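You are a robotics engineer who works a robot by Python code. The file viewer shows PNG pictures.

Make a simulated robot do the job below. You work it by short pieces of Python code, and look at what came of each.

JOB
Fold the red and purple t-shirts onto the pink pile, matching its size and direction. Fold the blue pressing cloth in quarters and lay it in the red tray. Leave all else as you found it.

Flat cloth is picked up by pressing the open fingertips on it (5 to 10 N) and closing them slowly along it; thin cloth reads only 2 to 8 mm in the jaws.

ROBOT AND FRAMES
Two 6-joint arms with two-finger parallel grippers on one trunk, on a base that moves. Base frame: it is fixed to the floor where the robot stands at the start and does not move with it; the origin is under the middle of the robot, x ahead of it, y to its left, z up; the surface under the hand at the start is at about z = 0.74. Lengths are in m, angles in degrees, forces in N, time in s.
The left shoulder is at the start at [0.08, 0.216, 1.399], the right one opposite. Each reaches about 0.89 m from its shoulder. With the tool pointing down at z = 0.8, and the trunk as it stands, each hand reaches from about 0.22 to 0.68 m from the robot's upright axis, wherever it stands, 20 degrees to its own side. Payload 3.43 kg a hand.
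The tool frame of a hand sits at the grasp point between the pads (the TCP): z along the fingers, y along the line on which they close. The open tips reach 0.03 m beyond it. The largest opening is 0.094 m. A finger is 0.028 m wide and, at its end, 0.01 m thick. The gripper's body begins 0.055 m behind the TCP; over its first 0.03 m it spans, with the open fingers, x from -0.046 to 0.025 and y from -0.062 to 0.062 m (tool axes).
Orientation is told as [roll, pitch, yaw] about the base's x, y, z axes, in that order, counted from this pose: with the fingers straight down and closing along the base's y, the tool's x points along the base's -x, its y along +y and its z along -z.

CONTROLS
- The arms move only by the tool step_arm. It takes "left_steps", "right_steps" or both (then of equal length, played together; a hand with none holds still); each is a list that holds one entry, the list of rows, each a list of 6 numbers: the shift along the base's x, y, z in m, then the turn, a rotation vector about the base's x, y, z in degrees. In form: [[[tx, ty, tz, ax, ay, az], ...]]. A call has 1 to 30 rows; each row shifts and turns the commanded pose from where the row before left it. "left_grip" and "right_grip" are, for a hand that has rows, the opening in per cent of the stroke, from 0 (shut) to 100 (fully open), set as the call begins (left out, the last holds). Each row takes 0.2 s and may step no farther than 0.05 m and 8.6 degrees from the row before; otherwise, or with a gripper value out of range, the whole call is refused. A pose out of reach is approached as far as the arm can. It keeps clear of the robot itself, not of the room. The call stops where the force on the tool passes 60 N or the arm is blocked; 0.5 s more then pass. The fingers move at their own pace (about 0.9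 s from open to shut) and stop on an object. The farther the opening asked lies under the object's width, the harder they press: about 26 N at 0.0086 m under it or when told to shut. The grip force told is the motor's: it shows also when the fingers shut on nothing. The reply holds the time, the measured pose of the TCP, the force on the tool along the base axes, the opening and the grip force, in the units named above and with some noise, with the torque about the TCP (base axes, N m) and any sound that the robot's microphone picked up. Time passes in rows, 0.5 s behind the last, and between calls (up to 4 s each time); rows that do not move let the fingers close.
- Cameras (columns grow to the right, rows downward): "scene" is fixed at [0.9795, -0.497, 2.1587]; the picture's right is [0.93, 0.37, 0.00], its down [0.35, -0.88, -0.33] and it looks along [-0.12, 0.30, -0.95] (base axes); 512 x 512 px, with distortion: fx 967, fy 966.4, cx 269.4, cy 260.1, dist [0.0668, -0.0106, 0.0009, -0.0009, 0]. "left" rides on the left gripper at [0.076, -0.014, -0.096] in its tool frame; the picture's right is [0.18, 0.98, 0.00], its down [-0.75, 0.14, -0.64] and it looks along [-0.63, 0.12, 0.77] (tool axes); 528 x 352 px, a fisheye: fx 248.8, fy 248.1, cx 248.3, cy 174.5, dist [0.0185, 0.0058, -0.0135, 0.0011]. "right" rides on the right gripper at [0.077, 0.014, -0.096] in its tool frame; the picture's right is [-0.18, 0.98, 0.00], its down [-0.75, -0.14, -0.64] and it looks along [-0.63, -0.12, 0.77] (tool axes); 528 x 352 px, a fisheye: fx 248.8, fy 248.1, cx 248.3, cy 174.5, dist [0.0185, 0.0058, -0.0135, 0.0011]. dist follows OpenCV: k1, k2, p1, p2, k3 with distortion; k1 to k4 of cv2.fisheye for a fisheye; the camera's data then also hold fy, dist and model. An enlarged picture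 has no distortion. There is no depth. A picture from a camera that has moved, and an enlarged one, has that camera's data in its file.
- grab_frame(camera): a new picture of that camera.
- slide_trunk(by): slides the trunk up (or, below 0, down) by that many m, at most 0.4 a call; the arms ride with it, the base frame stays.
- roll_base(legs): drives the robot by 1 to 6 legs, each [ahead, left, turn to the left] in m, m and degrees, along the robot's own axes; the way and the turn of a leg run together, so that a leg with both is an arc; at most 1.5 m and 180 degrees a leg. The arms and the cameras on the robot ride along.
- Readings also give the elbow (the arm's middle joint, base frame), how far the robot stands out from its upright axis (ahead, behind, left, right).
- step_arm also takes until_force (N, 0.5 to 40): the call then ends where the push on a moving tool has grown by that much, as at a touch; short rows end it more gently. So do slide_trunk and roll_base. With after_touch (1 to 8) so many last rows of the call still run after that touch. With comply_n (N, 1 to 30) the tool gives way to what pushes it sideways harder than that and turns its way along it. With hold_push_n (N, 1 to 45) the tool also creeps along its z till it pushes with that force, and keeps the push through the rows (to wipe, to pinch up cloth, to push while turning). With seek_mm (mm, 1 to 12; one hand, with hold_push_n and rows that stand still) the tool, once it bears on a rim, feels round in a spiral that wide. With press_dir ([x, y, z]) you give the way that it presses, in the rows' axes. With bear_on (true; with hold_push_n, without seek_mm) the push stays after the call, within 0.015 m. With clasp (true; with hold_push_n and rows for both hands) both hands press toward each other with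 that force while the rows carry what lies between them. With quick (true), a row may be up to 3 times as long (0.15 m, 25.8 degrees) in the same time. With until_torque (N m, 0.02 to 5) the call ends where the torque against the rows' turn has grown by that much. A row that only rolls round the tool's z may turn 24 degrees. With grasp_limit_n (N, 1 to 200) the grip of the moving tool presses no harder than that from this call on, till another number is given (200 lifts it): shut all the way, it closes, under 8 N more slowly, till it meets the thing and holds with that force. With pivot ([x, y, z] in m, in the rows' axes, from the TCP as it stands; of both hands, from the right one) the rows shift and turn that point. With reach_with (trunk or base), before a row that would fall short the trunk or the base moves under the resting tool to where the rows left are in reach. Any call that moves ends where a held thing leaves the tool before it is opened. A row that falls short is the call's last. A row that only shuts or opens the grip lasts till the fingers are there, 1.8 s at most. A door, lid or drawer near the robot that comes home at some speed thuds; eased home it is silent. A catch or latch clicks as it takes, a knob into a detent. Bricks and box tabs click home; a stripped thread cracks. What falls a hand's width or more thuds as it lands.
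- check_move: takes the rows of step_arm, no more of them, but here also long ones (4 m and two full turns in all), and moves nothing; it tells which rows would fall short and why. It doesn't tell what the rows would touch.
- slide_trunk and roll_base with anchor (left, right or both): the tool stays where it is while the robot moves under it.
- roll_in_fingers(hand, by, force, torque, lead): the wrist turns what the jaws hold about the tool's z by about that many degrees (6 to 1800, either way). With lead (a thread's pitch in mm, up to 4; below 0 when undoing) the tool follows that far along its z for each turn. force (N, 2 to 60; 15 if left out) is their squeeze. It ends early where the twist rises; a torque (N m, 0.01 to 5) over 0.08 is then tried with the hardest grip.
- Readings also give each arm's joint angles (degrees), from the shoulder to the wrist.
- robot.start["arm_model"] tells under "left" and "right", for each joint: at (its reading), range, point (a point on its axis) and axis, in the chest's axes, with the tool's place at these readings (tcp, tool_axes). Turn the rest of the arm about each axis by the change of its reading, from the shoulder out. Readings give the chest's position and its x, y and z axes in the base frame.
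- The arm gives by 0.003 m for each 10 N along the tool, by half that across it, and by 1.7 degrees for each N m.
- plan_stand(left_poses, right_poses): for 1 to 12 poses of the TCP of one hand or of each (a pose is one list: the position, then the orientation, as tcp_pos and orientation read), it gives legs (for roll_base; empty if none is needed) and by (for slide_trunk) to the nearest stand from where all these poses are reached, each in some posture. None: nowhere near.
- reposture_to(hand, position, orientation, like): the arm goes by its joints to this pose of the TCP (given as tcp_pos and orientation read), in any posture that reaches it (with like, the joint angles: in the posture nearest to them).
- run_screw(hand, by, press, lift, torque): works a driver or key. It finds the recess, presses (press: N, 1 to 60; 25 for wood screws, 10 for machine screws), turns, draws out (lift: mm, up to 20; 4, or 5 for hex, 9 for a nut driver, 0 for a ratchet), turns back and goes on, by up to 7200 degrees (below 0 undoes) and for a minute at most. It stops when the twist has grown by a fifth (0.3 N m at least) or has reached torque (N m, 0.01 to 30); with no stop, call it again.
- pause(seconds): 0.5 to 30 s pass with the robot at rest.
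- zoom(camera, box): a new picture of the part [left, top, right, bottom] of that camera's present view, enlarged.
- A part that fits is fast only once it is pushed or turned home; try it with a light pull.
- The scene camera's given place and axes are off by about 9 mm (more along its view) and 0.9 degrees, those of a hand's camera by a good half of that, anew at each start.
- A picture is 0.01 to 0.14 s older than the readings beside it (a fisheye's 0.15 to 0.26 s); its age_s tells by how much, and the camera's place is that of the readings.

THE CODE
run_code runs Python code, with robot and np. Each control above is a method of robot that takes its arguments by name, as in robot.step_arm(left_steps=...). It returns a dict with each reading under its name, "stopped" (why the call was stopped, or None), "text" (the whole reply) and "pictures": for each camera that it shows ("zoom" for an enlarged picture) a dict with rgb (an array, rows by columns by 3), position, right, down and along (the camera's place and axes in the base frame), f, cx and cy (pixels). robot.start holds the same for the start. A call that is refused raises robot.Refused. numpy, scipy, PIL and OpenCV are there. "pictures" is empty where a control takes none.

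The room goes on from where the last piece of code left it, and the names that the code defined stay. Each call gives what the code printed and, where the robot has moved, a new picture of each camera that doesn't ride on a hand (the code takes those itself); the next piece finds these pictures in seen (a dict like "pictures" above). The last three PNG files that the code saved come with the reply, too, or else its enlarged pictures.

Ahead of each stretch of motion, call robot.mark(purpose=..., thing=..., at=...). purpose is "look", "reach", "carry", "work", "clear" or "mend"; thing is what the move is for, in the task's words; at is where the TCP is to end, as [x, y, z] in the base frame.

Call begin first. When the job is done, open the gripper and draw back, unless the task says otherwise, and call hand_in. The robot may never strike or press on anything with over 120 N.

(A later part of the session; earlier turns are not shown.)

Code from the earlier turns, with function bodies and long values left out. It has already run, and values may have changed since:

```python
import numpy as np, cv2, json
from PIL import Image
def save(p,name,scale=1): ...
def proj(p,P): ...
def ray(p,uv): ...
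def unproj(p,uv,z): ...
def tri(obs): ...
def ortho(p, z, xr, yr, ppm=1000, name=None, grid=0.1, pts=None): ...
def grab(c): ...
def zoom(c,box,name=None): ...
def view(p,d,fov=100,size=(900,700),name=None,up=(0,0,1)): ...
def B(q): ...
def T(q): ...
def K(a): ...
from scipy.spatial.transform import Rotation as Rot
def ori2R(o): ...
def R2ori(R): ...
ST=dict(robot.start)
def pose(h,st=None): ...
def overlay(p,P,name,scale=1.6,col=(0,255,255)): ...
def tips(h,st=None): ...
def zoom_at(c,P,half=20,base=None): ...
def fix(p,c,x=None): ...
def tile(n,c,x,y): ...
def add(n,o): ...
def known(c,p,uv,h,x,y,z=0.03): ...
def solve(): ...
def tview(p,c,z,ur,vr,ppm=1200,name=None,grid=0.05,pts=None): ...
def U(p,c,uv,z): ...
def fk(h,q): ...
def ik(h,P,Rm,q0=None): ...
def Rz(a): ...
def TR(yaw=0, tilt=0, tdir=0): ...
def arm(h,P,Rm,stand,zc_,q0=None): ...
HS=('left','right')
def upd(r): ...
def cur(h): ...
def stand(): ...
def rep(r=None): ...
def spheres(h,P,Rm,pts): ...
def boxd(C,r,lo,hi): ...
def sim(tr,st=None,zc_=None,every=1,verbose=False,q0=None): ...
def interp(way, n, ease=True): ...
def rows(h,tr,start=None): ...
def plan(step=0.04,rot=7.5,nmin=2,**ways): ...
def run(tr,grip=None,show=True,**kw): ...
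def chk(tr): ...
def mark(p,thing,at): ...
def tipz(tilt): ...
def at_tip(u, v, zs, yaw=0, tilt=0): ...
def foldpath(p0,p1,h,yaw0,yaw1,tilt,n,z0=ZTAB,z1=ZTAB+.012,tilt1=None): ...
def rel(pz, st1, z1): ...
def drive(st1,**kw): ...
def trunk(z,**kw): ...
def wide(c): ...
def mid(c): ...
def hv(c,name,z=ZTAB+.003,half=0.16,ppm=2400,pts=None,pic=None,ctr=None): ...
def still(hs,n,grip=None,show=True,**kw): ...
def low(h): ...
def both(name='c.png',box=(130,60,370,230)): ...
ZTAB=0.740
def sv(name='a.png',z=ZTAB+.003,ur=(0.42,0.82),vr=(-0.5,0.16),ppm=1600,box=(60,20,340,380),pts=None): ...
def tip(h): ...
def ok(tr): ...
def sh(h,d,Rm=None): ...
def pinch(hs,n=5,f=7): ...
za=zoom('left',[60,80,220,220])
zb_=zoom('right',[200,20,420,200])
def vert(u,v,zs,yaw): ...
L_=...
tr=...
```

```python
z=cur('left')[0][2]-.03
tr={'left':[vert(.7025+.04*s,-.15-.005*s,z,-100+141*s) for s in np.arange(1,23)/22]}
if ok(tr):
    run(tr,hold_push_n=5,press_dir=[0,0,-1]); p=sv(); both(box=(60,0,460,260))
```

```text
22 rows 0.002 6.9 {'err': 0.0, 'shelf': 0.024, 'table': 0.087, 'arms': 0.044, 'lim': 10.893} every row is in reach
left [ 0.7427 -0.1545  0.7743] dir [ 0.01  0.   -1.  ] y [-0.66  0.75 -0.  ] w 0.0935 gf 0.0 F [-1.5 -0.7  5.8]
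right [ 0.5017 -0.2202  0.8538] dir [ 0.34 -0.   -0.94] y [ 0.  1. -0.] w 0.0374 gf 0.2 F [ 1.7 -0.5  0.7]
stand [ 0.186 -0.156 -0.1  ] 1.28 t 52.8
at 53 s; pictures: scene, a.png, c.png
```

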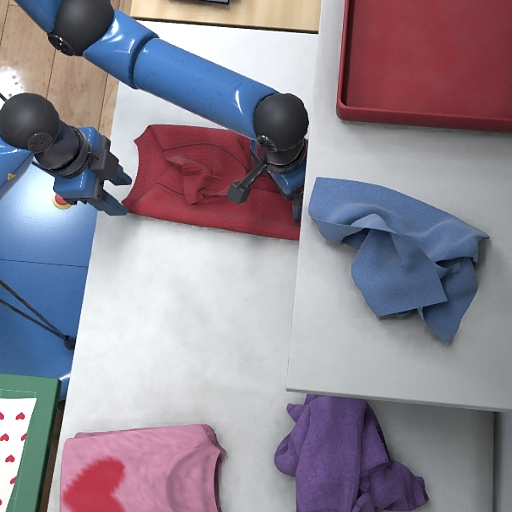

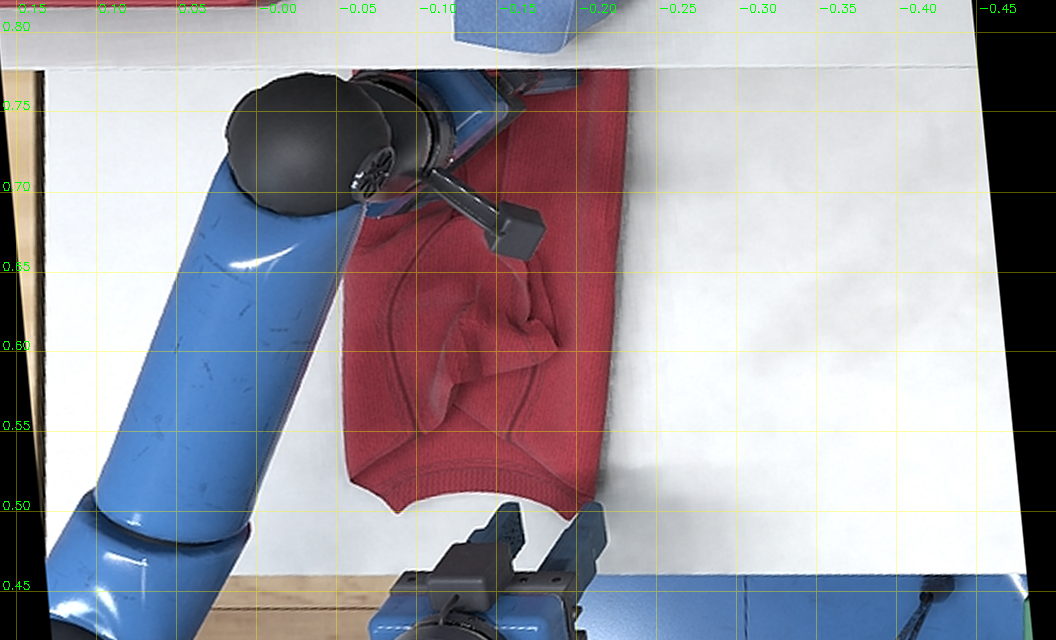

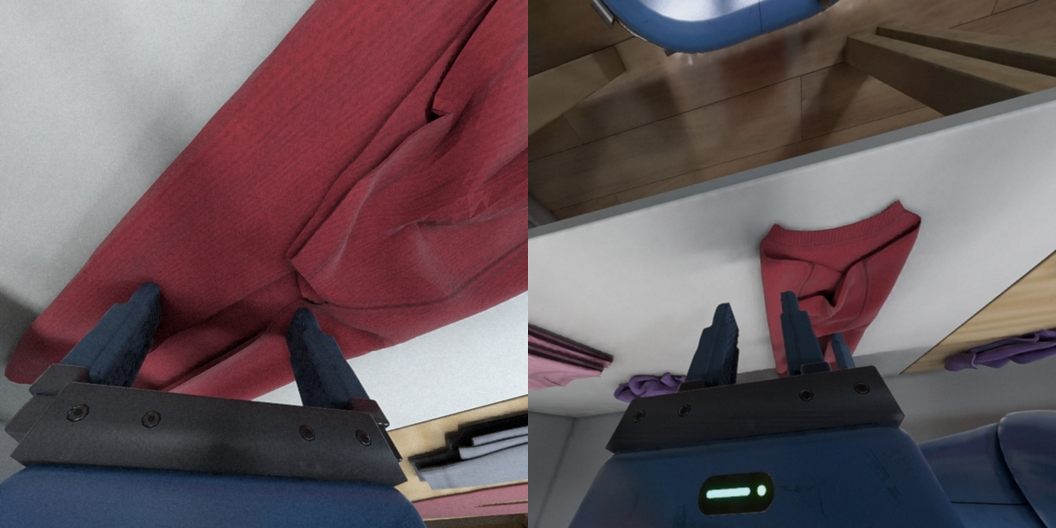

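```python
zs_=zoom('scene',[115,115,255,245]); save(zs_,'a.png',1.8)
zr_=zoom('right',[215,30,385,200]); save(zr_,'b.png',1.8)
zl_=zoom('left',[270,0,528,200]); save(zl_,'c.png',1.8)
```

```text
at 53 s; pictures: a.png, b.png, c.png
```

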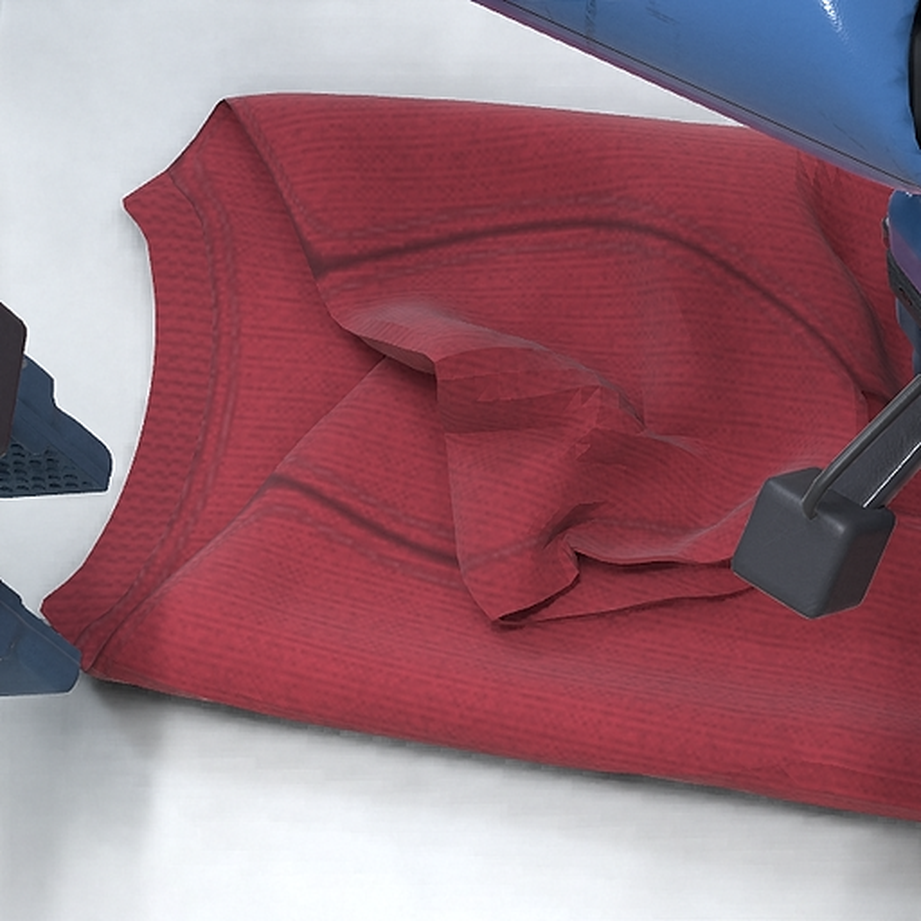

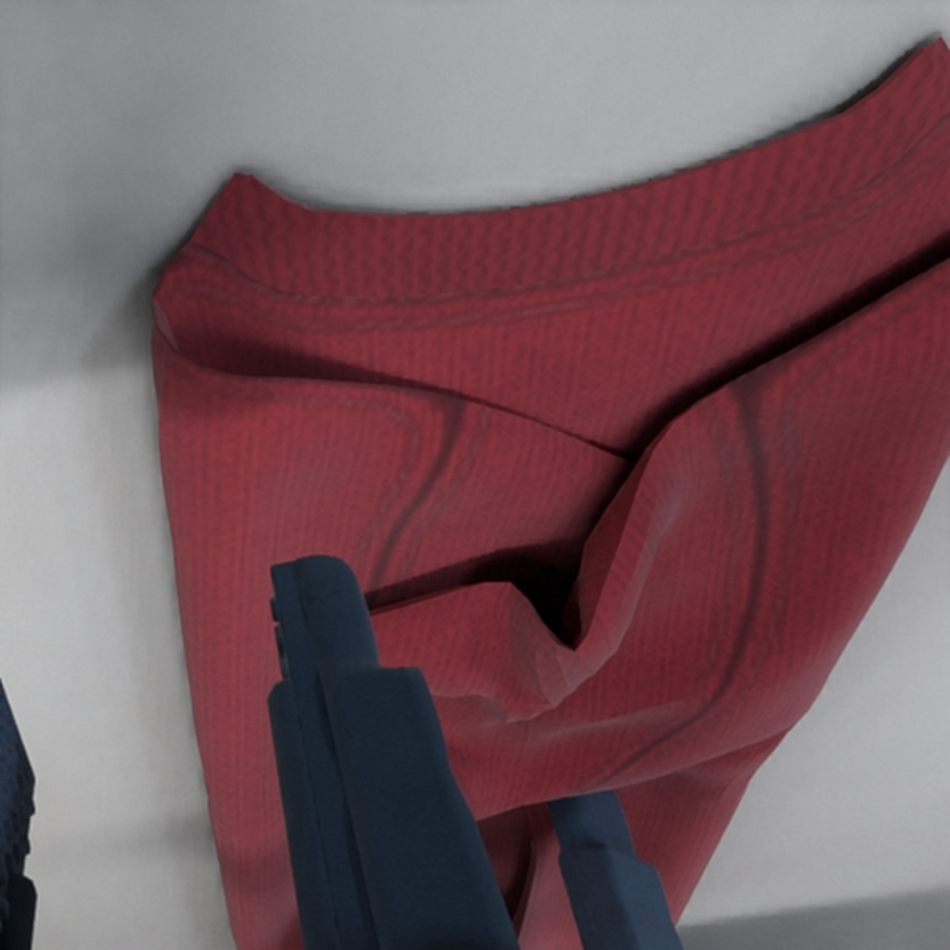

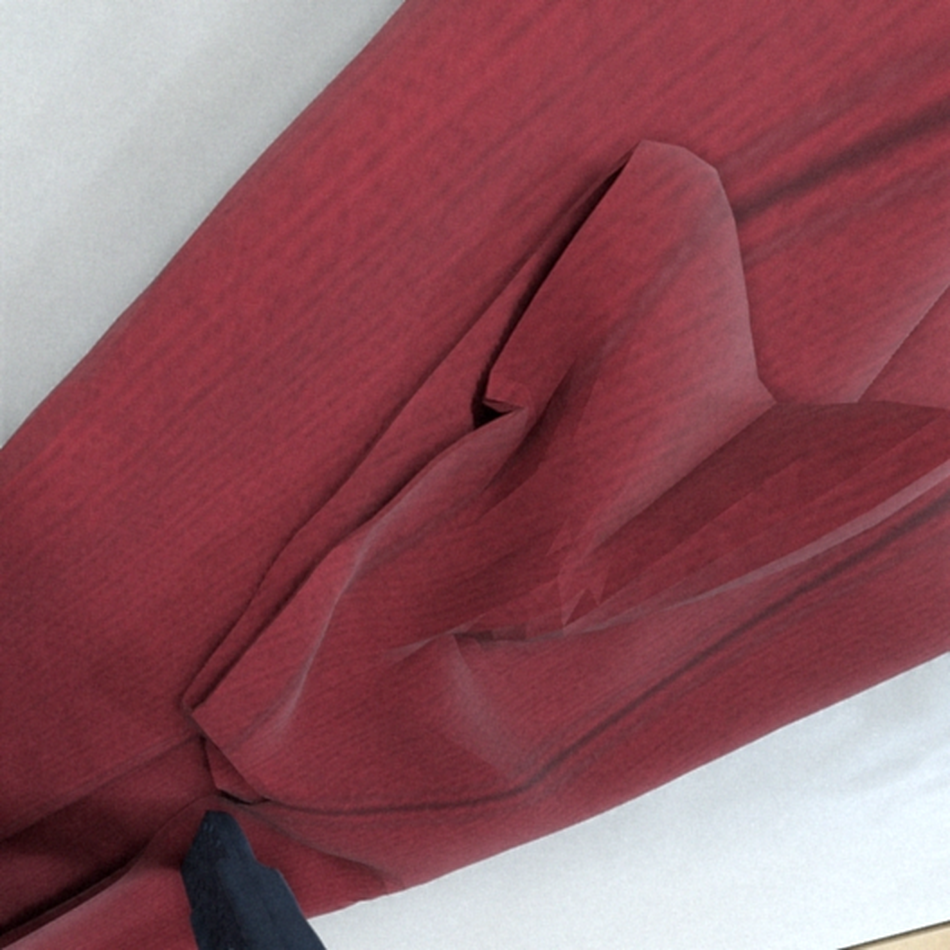

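```python
def T3(*obs):
    X,e=tri([(fix(p,c),uv) for p,c,uv in obs]); return T(X).round(4),np.round(e,4)
print('corner',T3((zs_,'scene',K((497,622))),(zl_,'left',K((643,141)))))
print('notch',T3((zs_,'scene',K((573,548))),(zl_,'left',K((487,398)))))
print('ridge foot',T3((zs_,'scene',K((445,432))),(zl_,'left',K((772,402))),(zr_,'right',K((510,583)))))
print('apex',T3((zs_,'scene',K((437,362))),(zr_,'right',K((575,648)))))
print('seam on flap',T3((zs_,'scene',K((456,556))),(zl_,'left',K((738,215)))))
print('seam top flap',T3((zs_,'scene',K((275,480))),(zr_,'right',K((462,400)))))
print('collar R',T3((zs_,'scene',K((42,610))),(zr_,'right',K((238,174)))))
print('collar L',T3((zs_,'scene',K((124,201))),(zr_,'right',K((940,38)))))
print('corner R',T3((zs_,'scene',K((88,670))),(zr_,'right',K((157,300)))))
print('corner L',U(zs_,'scene',K((226,99)),.746))
```

```text
corner (array([ 0.605 , -0.1936,  0.7529]), array([0.0002, 0.0002]))
notch (array([ 0.6209, -0.175 ,  0.7492]), array([0.0033, 0.0033]))
ridge foot (array([ 0.5879, -0.1489,  0.7566]), array([0.0012, 0.0009, 0.0006]))
apex (array([ 0.5864, -0.1405,  0.7785]), array([0.0008, 0.0008]))
seam on flap (array([ 0.5931, -0.1772,  0.7521]), array([0.0001, 0.0001]))
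seam top flap (array([ 0.5464, -0.159 ,  0.7447]), array([0.0002, 0.0002]))
collar R (array([ 0.4952, -0.196 ,  0.7417]), array([0.0001, 0.0001]))
collar L (array([ 0.4992, -0.0883,  0.7408]), array([0.0007, 0.0007]))
corner R (array([ 0.5096, -0.2124,  0.7477]), array([0., 0.]))
corner L [ 0.52099684 -0.06054501  0.746     ]
at 53 s; pictures: none, as the robot has not moved
```

```python
gR=at_tip(.606,-.189,.7535,90,8); hL=at_tip(.52,-.045,ZTAB+.06,-90,22)
tr=plan(step=.03,rot=8.2,left=[sh('left',(-.004,0,.022)),(np.array([.66,-.09,.83]),TR(0,8,-45)),hL],right=[at_tip(.53,-.26,ZTAB+.075,35,14),at_tip(.595,-.21,ZTAB+.05,80,9),at_tip(.605,-.191,.768,89,8),gR])
sim(tr,every=3,verbose=True)
if ok(tr):
    mark('reach','red t-shirt',gR[0]); run(tr,grip={'right':36,'left':None}); save(zoom('right',[150,60,350,240]),'a.png',1.8); save(zoom('left',[60,0,460,260]),'b.png',1.8)
```

```text
0 l q[-24  28  72   0 -99  65] e0.000 sh0.014 tb0.100 r q[ -41  -17  136  -13 -103   34] e0.000 sh0.262 tb0.135 arms 0.059
3 l q[ -24   23   84    0 -104   53] e0.000 sh0.021 tb0.123 r q[ -33  -18  137   -7 -103   18] e0.000 sh0.251 tb0.138 arms 0.077
6 l q[ -20   13  101    2 -108   31] e0.000 sh0.068 tb0.135 r q[ -25  -16  136    0 -104   -1] e0.000 sh0.237 tb0.141 arms 0.100
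9 l q[ -17    4  112    6 -108    7] e0.000 sh0.115 tb0.136 r q[ -20  -12  132    5 -107  -19] e0.000 sh0.220 tb0.143 arms 0.093
12 l q[ -14   -3  120   12 -107  -18] e0.000 sh0.154 tb0.135 r q[ -20   -6  125    7 -110  -34] e0.000 sh0.187 tb0.148 arms 0.078
15 l q[ -10   -8  125   17 -108  -42] e0.000 sh0.182 tb0.135 r q[ -22    0  118    8 -111  -47] e0.000 sh0.154 tb0.139 arms 0.083
18 l q[  -7  -11  128   21 -110  -61] e0.000 sh0.200 tb0.134 r q[ -24    4  110    8 -109  -57] e0.000 sh0.132 tb0.123 arms 0.080
21 l q[  -6  -13  129   24 -111  -74] e0.000 sh0.209 tb0.131 r q[ -25    4  104    7 -105  -63] e0.000 sh0.132 tb0.095 arms 0.084
22 rows 0.022 7.8 {'err': 0.0, 'shelf': 0.01, 'table': 0.095, 'arms': 0.059, 'lim': 3.768} every row is in reach
left [ 0.5194 -0.0451  0.8293] dir [ 0.   -0.37 -0.93] y [1.   0.01 0.  ] w 0.0937 gf 0.1 F [ 0.1 -0.7 -1.4]
right [ 0.6063 -0.1821  0.7843] dir [-0.01  0.14 -0.99] y [-1.   -0.    0.01] w 0.0334 gf 0.2 F [1.6 0.4 0.3]
stand [ 0.186 -0.156 -0.1  ] 1.28 t 57.7
at 58 s; pictures: scene, a.png, b.png
```

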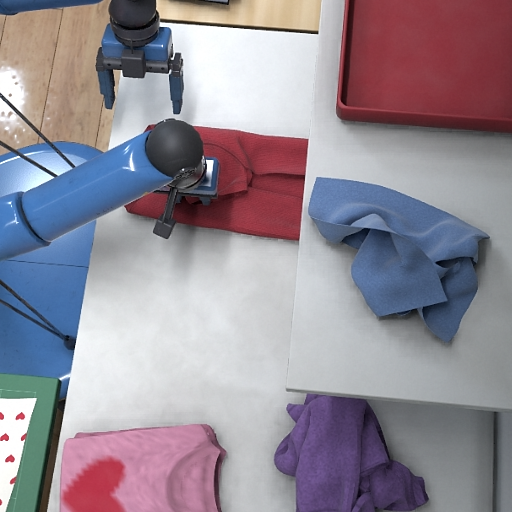

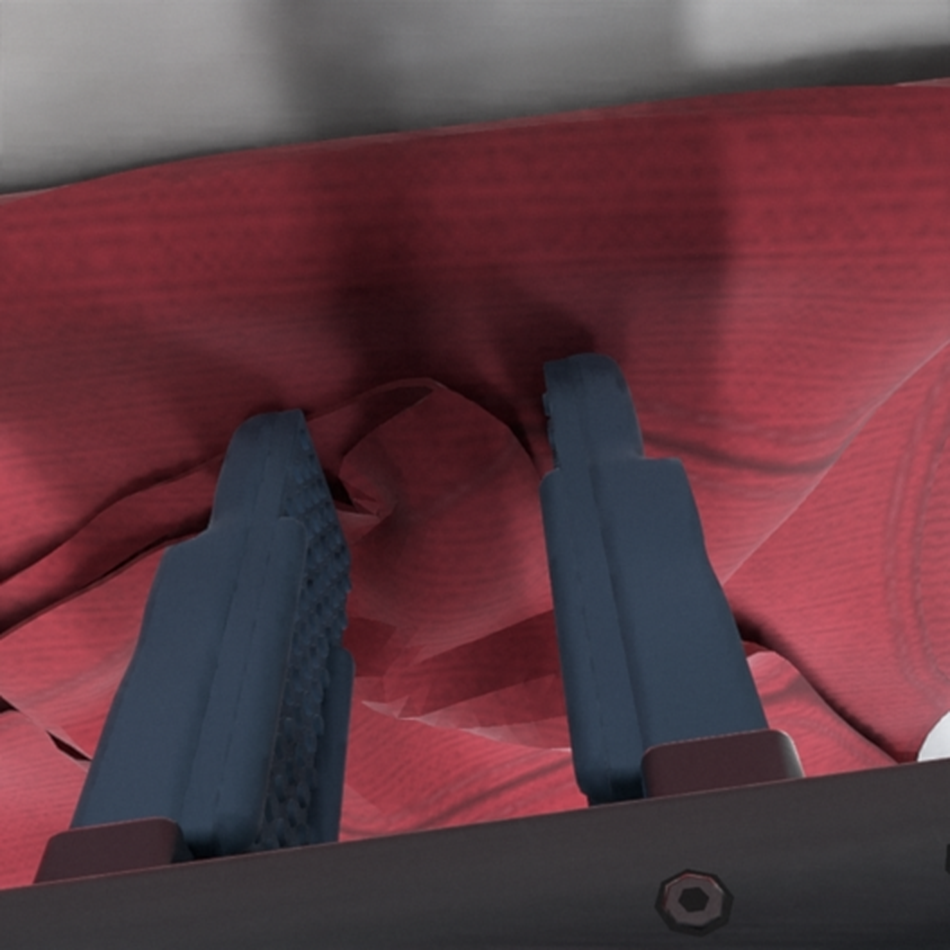

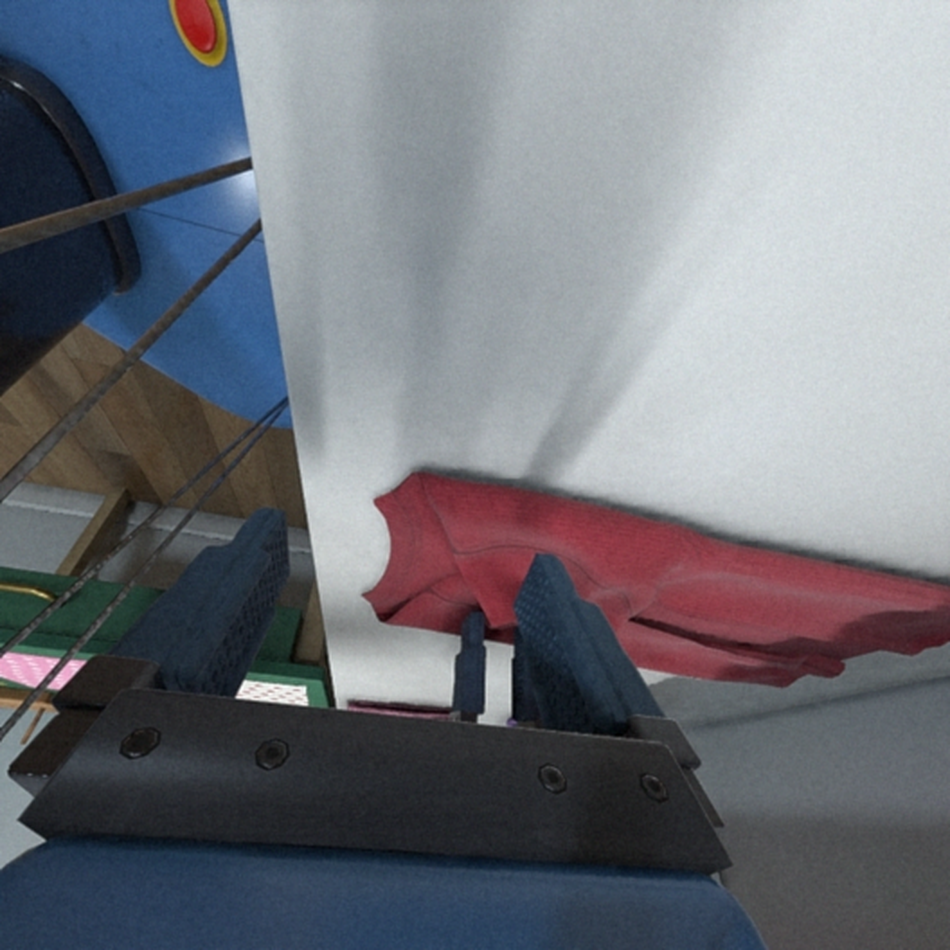

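```python
mark('work','red t-shirt',cur('right')[0]+np.array([0,-.027,.003]))
run({'right':[sh('right',(0,0,-.002))]*3},grip=0)
if ST['right_width']>0.0008:
    run(plan(step=.01,right=[sh('right',(0,-.012,.008)),sh('right',(.001,-.027,.005))]))
save(zoom('right',[130,40,370,240]),'a.png',1.8); save(zoom('left',[150,110,400,260]),'b.png',1.8)
```

```text
left [ 0.5197 -0.0453  0.8293] dir [ 0.01 -0.37 -0.93] y [1.   0.01 0.  ] w 0.0937 gf 0.0 F [ 0.1 -0.8 -1.5]
right [ 0.6067 -0.1823  0.7819] dir [-0.01  0.14 -0.99] y [-1.   -0.    0.01] w 0.0029 gf 5.1 F [ 0.   0.7 -0.5]
stand [ 0.187 -0.157 -0.1  ] 1.28 t 58.6
left [ 0.5197 -0.0453  0.8293] dir [ 0.01 -0.37 -0.93] y [1.   0.01 0.  ] w 0.0937 gf 0.1 F [ 0.1 -0.6 -1.4]
right [ 0.6077 -0.2094  0.7873] dir [-0.01  0.14 -0.99] y [-1.   -0.    0.01] w 0.0029 gf 4.8 F [ 0.9 -0.5  0.9]
stand [ 0.187 -0.157 -0.1  ] 1.28 t 59.8
at 60 s; pictures: scene, a.png, b.png
```

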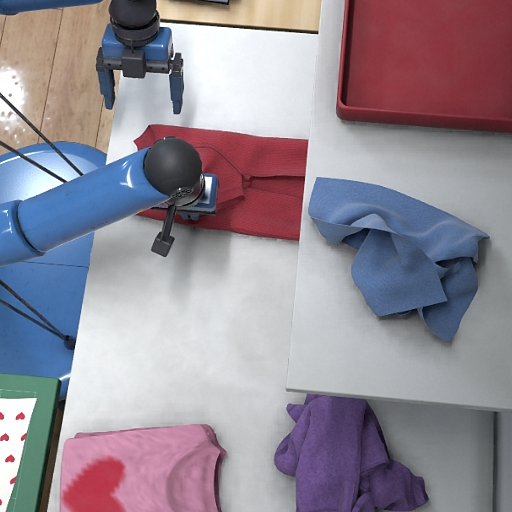

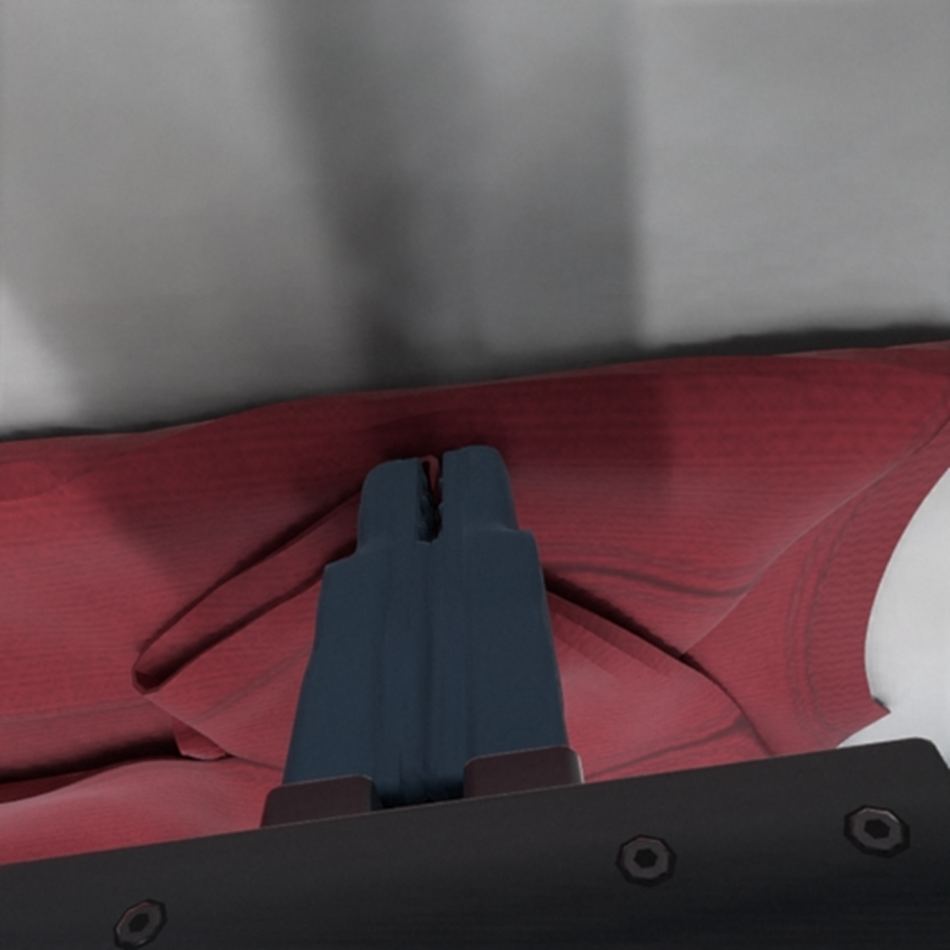

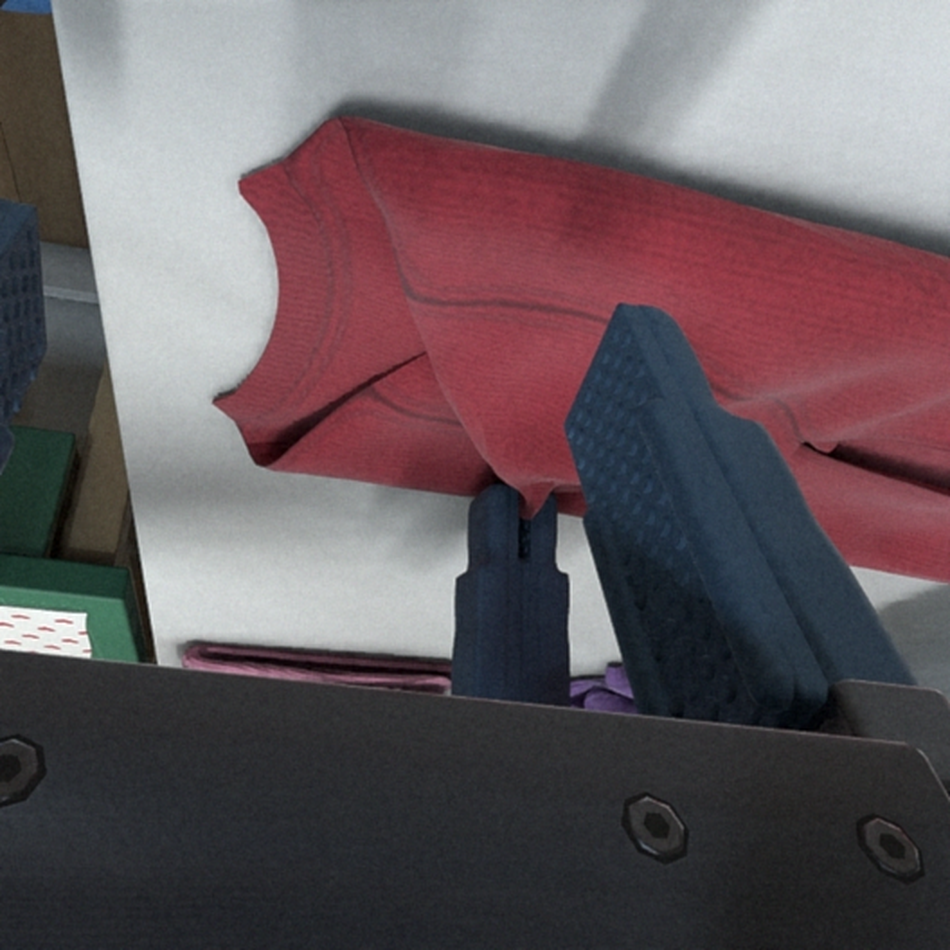

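```python
def endpose(h,u,v,zs,vt=8,ft=0,dyaw=0):
    # fingers close along u; leaned inward by vt and forward by ft; (u,v,zs)= outer fingertip corner
    y=(-90 if h=='left' else 90)+dyaw
    Rm=Rot.from_rotvec(np.array([0,-1.,0])*np.radians(ft)).as_matrix()@TR(y,vt,y)
    return np.array([u,v,zs])-Rm@np.array([.0135,0,.03]),Rm
mark('reach','red t-shirt',endpose('right',.518,-.208,ZTAB)[0])
still(['right'],2,grip=38,show=False)
tr=plan(step=.025,left=[endpose('left',.526,-.062,ZTAB+.04,14),endpose('left',.528,-.067,ZTAB+.018,8)],right=[sh('right',(0,0,.018)),endpose('right',.54,-.213,ZTAB+.04),endpose('right',.518,-.208,ZTAB+.018)])
if ok(tr):
    run(tr,grip=38); both(box=(110,30,400,250))
    pl=wide('left'); pr=wide('right')
    a=tview(pl,'left',ZTAB+.005,(0.45,1.0),(-0.3,0.0),1600,'a.png'); b=tview(pr,'right',ZTAB+.005,(0.45,1.0),(-0.3,0.0),1600,'b.png')
    Image.fromarray(np.hstack([np.array(Image.open('a.png')),np.array(Image.open('b.png'))])).save('a.png'); p=sv('b.png')
```

```text
8 rows 0.023 2.3 {'err': 0.0, 'shelf': 0.125, 'table': 0.1, 'arms': 0.016, 'lim': 4.211} every row is in reach
left [ 0.5283 -0.0764  0.7897] dir [-0.   -0.13 -0.99] y [ 1. -0. -0.] w 0.0355 gf 0.1 F [ 0.9 -0.3 -0.2]
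right [ 0.5178 -0.1994  0.789 ] dir [-0.    0.14 -0.99] y [-1. -0.  0.] w 0.0359 gf 0.1 F [-0.5  0.   1.8]
stand [ 0.186 -0.157 -0.1  ] 1.28 t 67.3
at 67 s; pictures: scene, c.png, a.png, b.png
```

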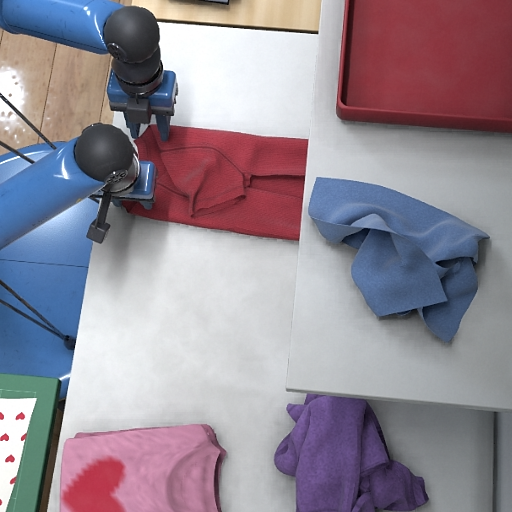

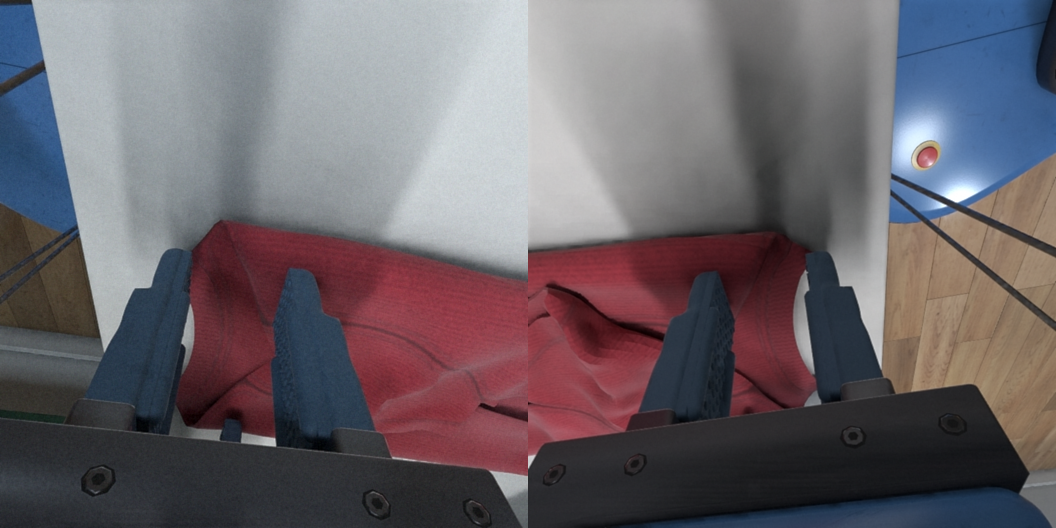

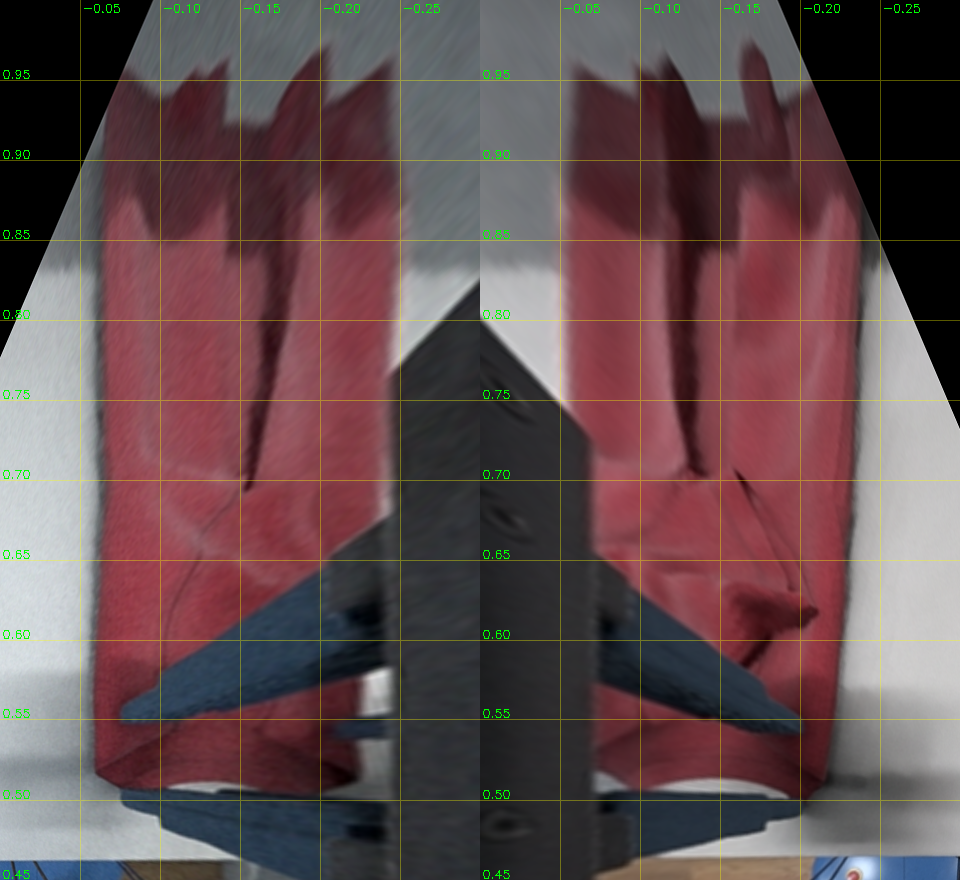

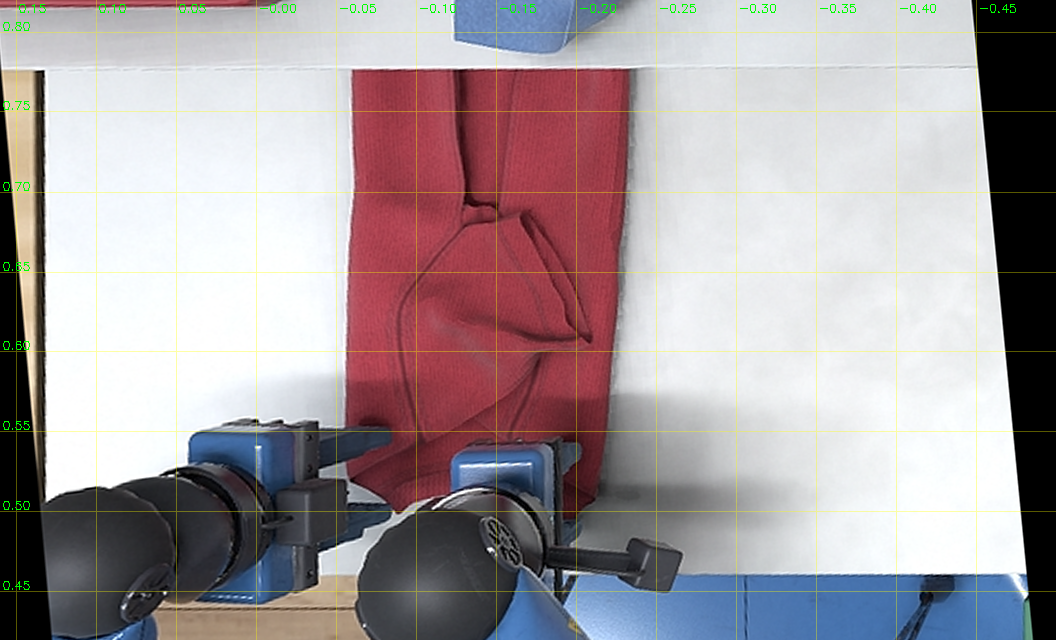

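```python
tr=plan(step=.01,left=[endpose('left',.528,-.068,ZTAB+.008,8,3)],right=[endpose('right',.519,-.207,ZTAB+.008,8,3)])
run(tr,show=False); pinch(HS,6); both(box=(110,30,400,250)); p=sv()
```

```text
low [np.float64(0.7417), np.float64(0.7417)] [6.4, 7.0]
left [ 0.5259 -0.0773  0.7751] dir [ 0.06 -0.15 -0.99] y [ 1.   -0.    0.06] w 0.0036 gf 17.5 F [ 1.9 -1.   7.3]
right [ 0.5171 -0.1969  0.775 ] dir [ 0.06  0.13 -0.99] y [-1.    0.01 -0.06] w 0.0036 gf 19.2 F [0.6 2.9 5.3]
stand [ 0.185 -0.157 -0.1  ] 1.28 t 71.7
at 72 s; pictures: scene, c.png, a.png
```

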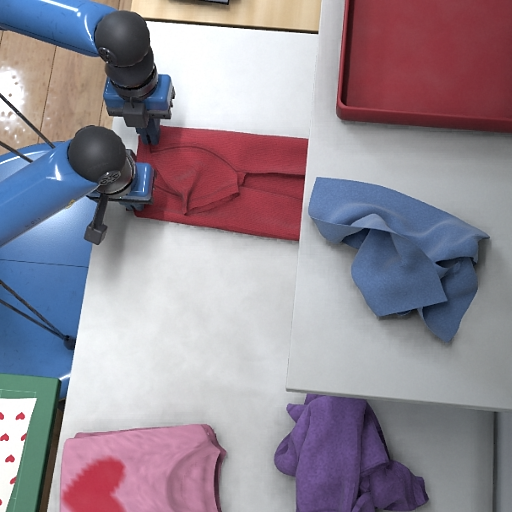

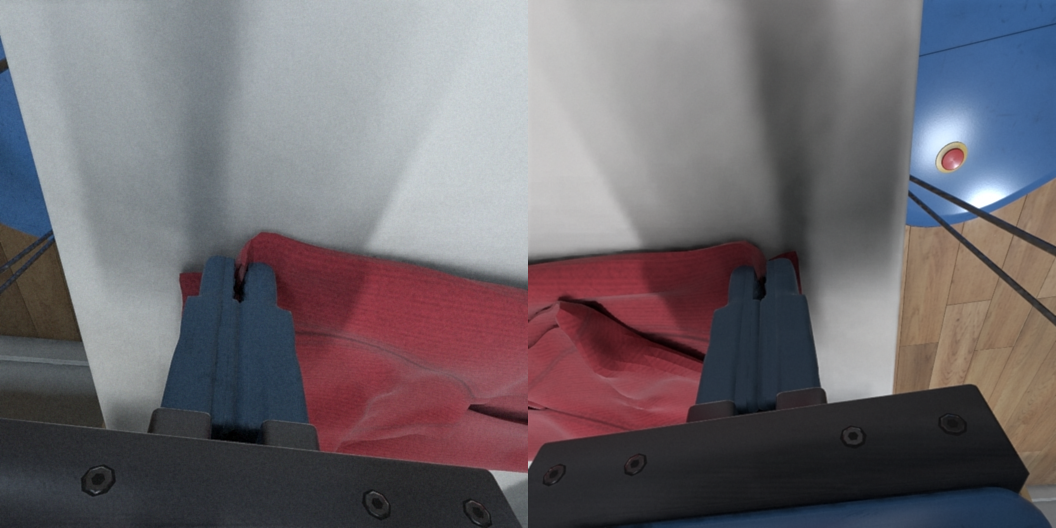

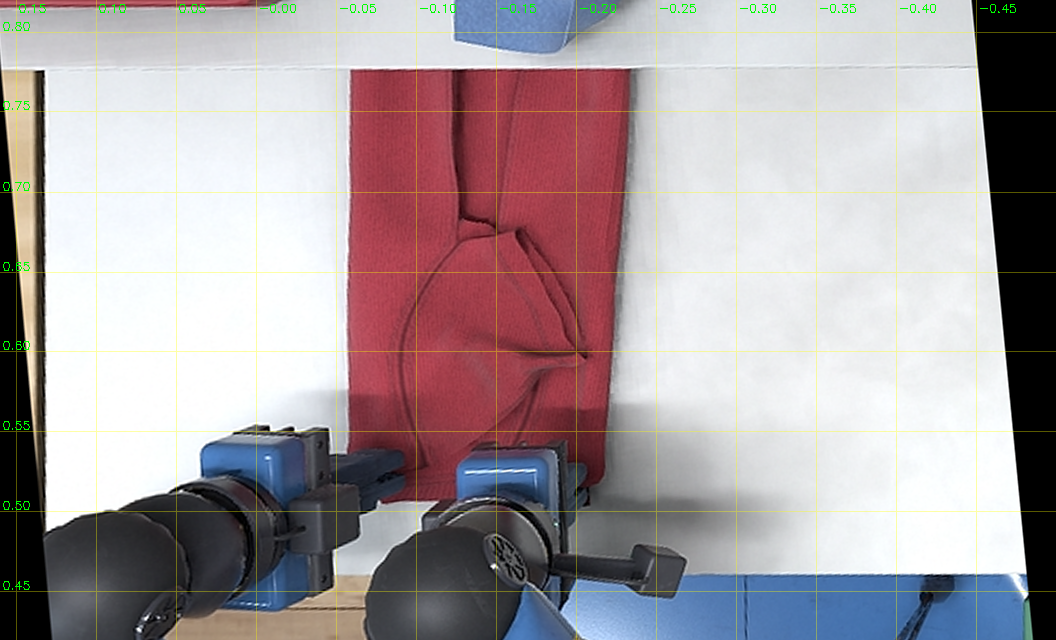

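```python
def corner(h):
    t,R=cur(h); return t+R@np.array([.0135,0,.03])
def endarc(h,p1,hgt,n,ft0=3,ft1=38,vt0=8,vt1=10):
    p0=corner(h); out=[]
    for t in np.arange(1,n+1)/n:
        a=np.pi*t; s=(1-np.cos(a))/2; q=p0*(1-s)+np.array(p1)*s
        out.append(endpose(h,q[0],q[1],q[2]+hgt*np.sin(a),vt0+(vt1-vt0)*min(1,3*t),ft0+(ft1-ft0)*min(1,t*2.2)))
    return out
tr={'left':endarc('left',(.893,-.076,.764),.125,20),'right':endarc('right',(.899,-.216,.764),.125,20)}
sim(tr,every=3,verbose=True)
if ok(tr):
    mark('work','red t-shirt',tr['left'][-1][0]); run(tr); both(box=(0,0,528,352)); p=sv()
```

```text
0 l q[ -24  -14  124    5 -101  -65] e0.000 sh0.231 tb0.099 r q[ -33  -12  123    3 -100  -57] e0.000 sh0.239 tb0.099 arms 0.014
3 l q[-25 -14 133   1 -98 -66] e0.000 sh0.210 tb0.141 r q[-33 -12 131  -2 -99 -59] e0.000 sh0.217 tb0.140 arms 0.018
6 l q[-22  -9 133  -2 -92 -71] e0.000 sh0.158 tb0.165 r q[-30  -7 131  -5 -93 -65] e0.000 sh0.163 tb0.146 arms 0.022
9 l q[-19  -1 124  -2 -85 -75] e0.000 sh0.091 tb0.170 r q[-24   1 122  -5 -85 -71] e0.000 sh0.093 tb0.159 arms 0.023
12 l q[-15  11 109   0 -80 -78] e0.000 sh0.030 tb0.161 r q[-19  12 107  -2 -80 -75] e0.000 sh0.029 tb0.161 arms 0.023
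15 l q[-13  18  91   2 -70 -80] e0.000 sh0.019 tb0.126 r q[-16  20  88   0 -70 -77] e0.000 sh0.015 tb0.126 arms 0.024
18 l q[-12  23  75   3 -59 -81] e0.000 sh0.033 tb0.074 r q[-15  25  72   1 -58 -79] e0.000 sh0.030 tb0.074 arms 0.024
19 l q[-12  23  71   3 -55 -82] e0.000 sh0.050 tb0.055 r q[-15  25  68   1 -54 -79] e0.000 sh0.048 tb0.055 arms 0.024
20 rows 0.03 3.9 {'err': 0.0, 'shelf': 0.01, 'table': 0.055, 'arms': 0.014, 'lim': 13.477} every row is in reach
left [ 0.8736 -0.0839  0.7875] dir [ 0.6  -0.17 -0.78] y [0.79 0.   0.61] w 0.0032 gf 15.6 F [ 1.2 -0.1  0.4]
right [ 0.8795 -0.2086  0.7875] dir [ 0.6   0.18 -0.78] y [-0.79 -0.   -0.61] w 0.0034 gf 18.6 F [0.9 2.2 3.1]
stand [ 0.186 -0.157 -0.1  ] 1.28 t 76.3
at 76 s; pictures: scene, c.png, a.png
```

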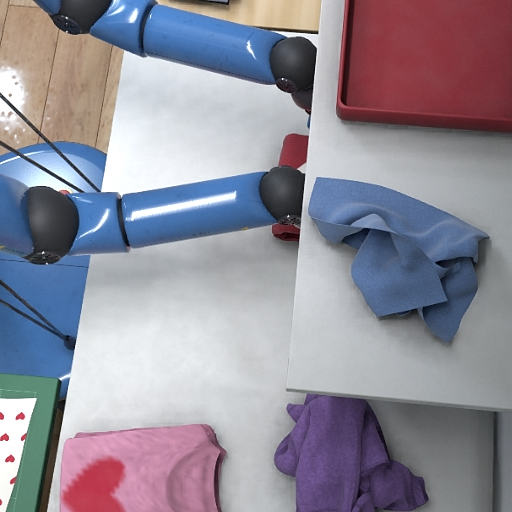

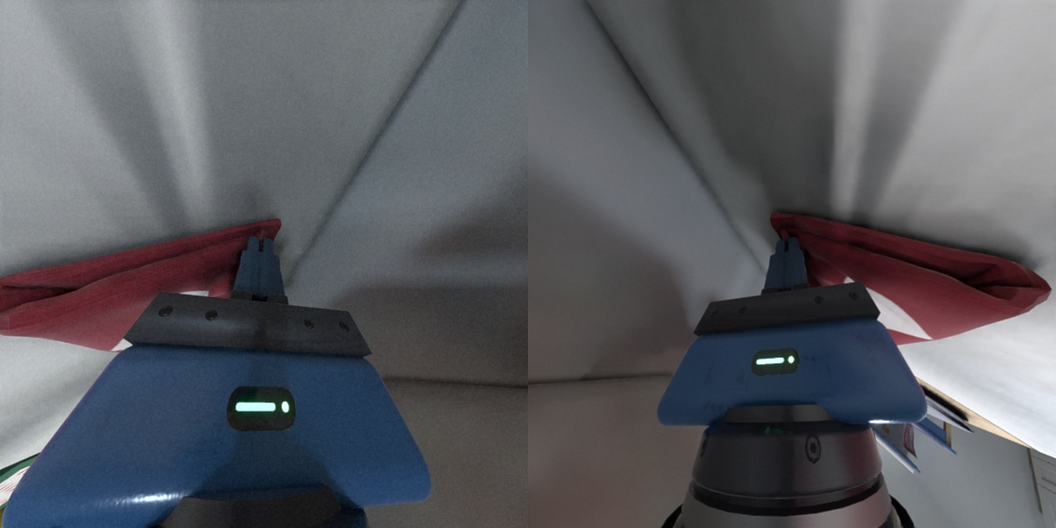

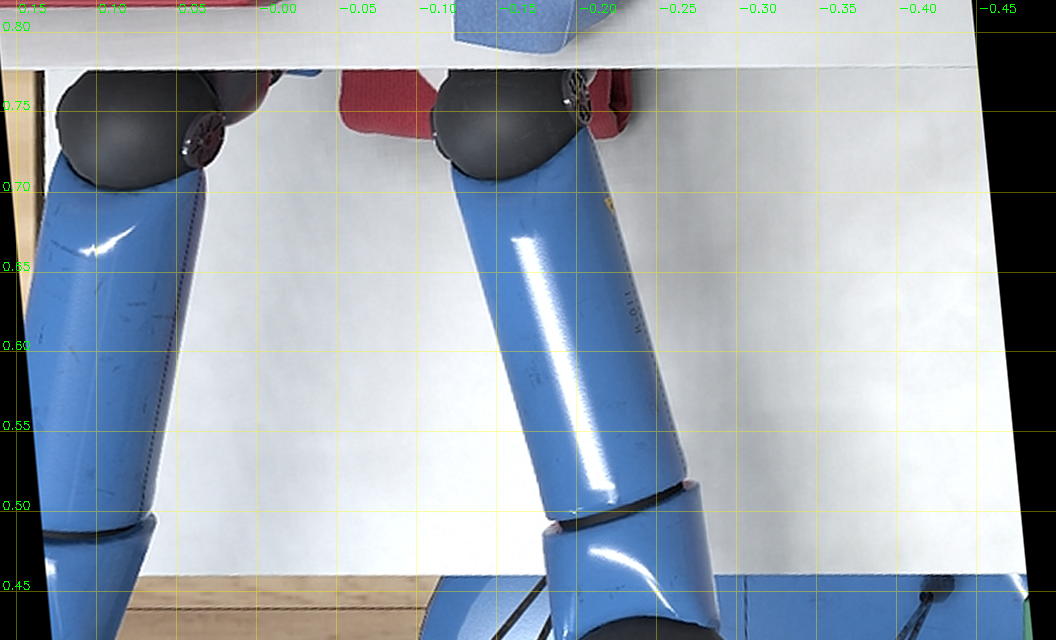

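```python
pl=wide('left'); pr=wide('right')
def tv2(name,z,ur,vr,ppm,pl=None,pr=None):
    tview(pl or wide('left'),'left',z,ur,vr,ppm,'_1.png'); tview(pr or wide('right'),'right',z,ur,vr,ppm,'_2.png')
    im=np.hstack([np.array(Image.open('_1.png')),np.array(Image.open('_2.png'))]); import os; os.remove('_1.png');os.remove('_2.png'); Image.fromarray(im).save(name)
tv2('a.png',ZTAB+.005,(0.68,1.02),(-0.28,-0.0),2000)
both('b.png',box=(170,90,330,210))
def side(c,d,name=None,fov=110,p=None):
    q=fix(p or wide(c),c); return view(q,B(d),fov,(900,500),name)
Image.fromarray(np.vstack([side('left',(0,-1,-.8))['rgb'],side('right',(0,1,-.8))['rgb']])).save('c.png')
```

```text
at 76 s; pictures: a.png, b.png, c.png
```

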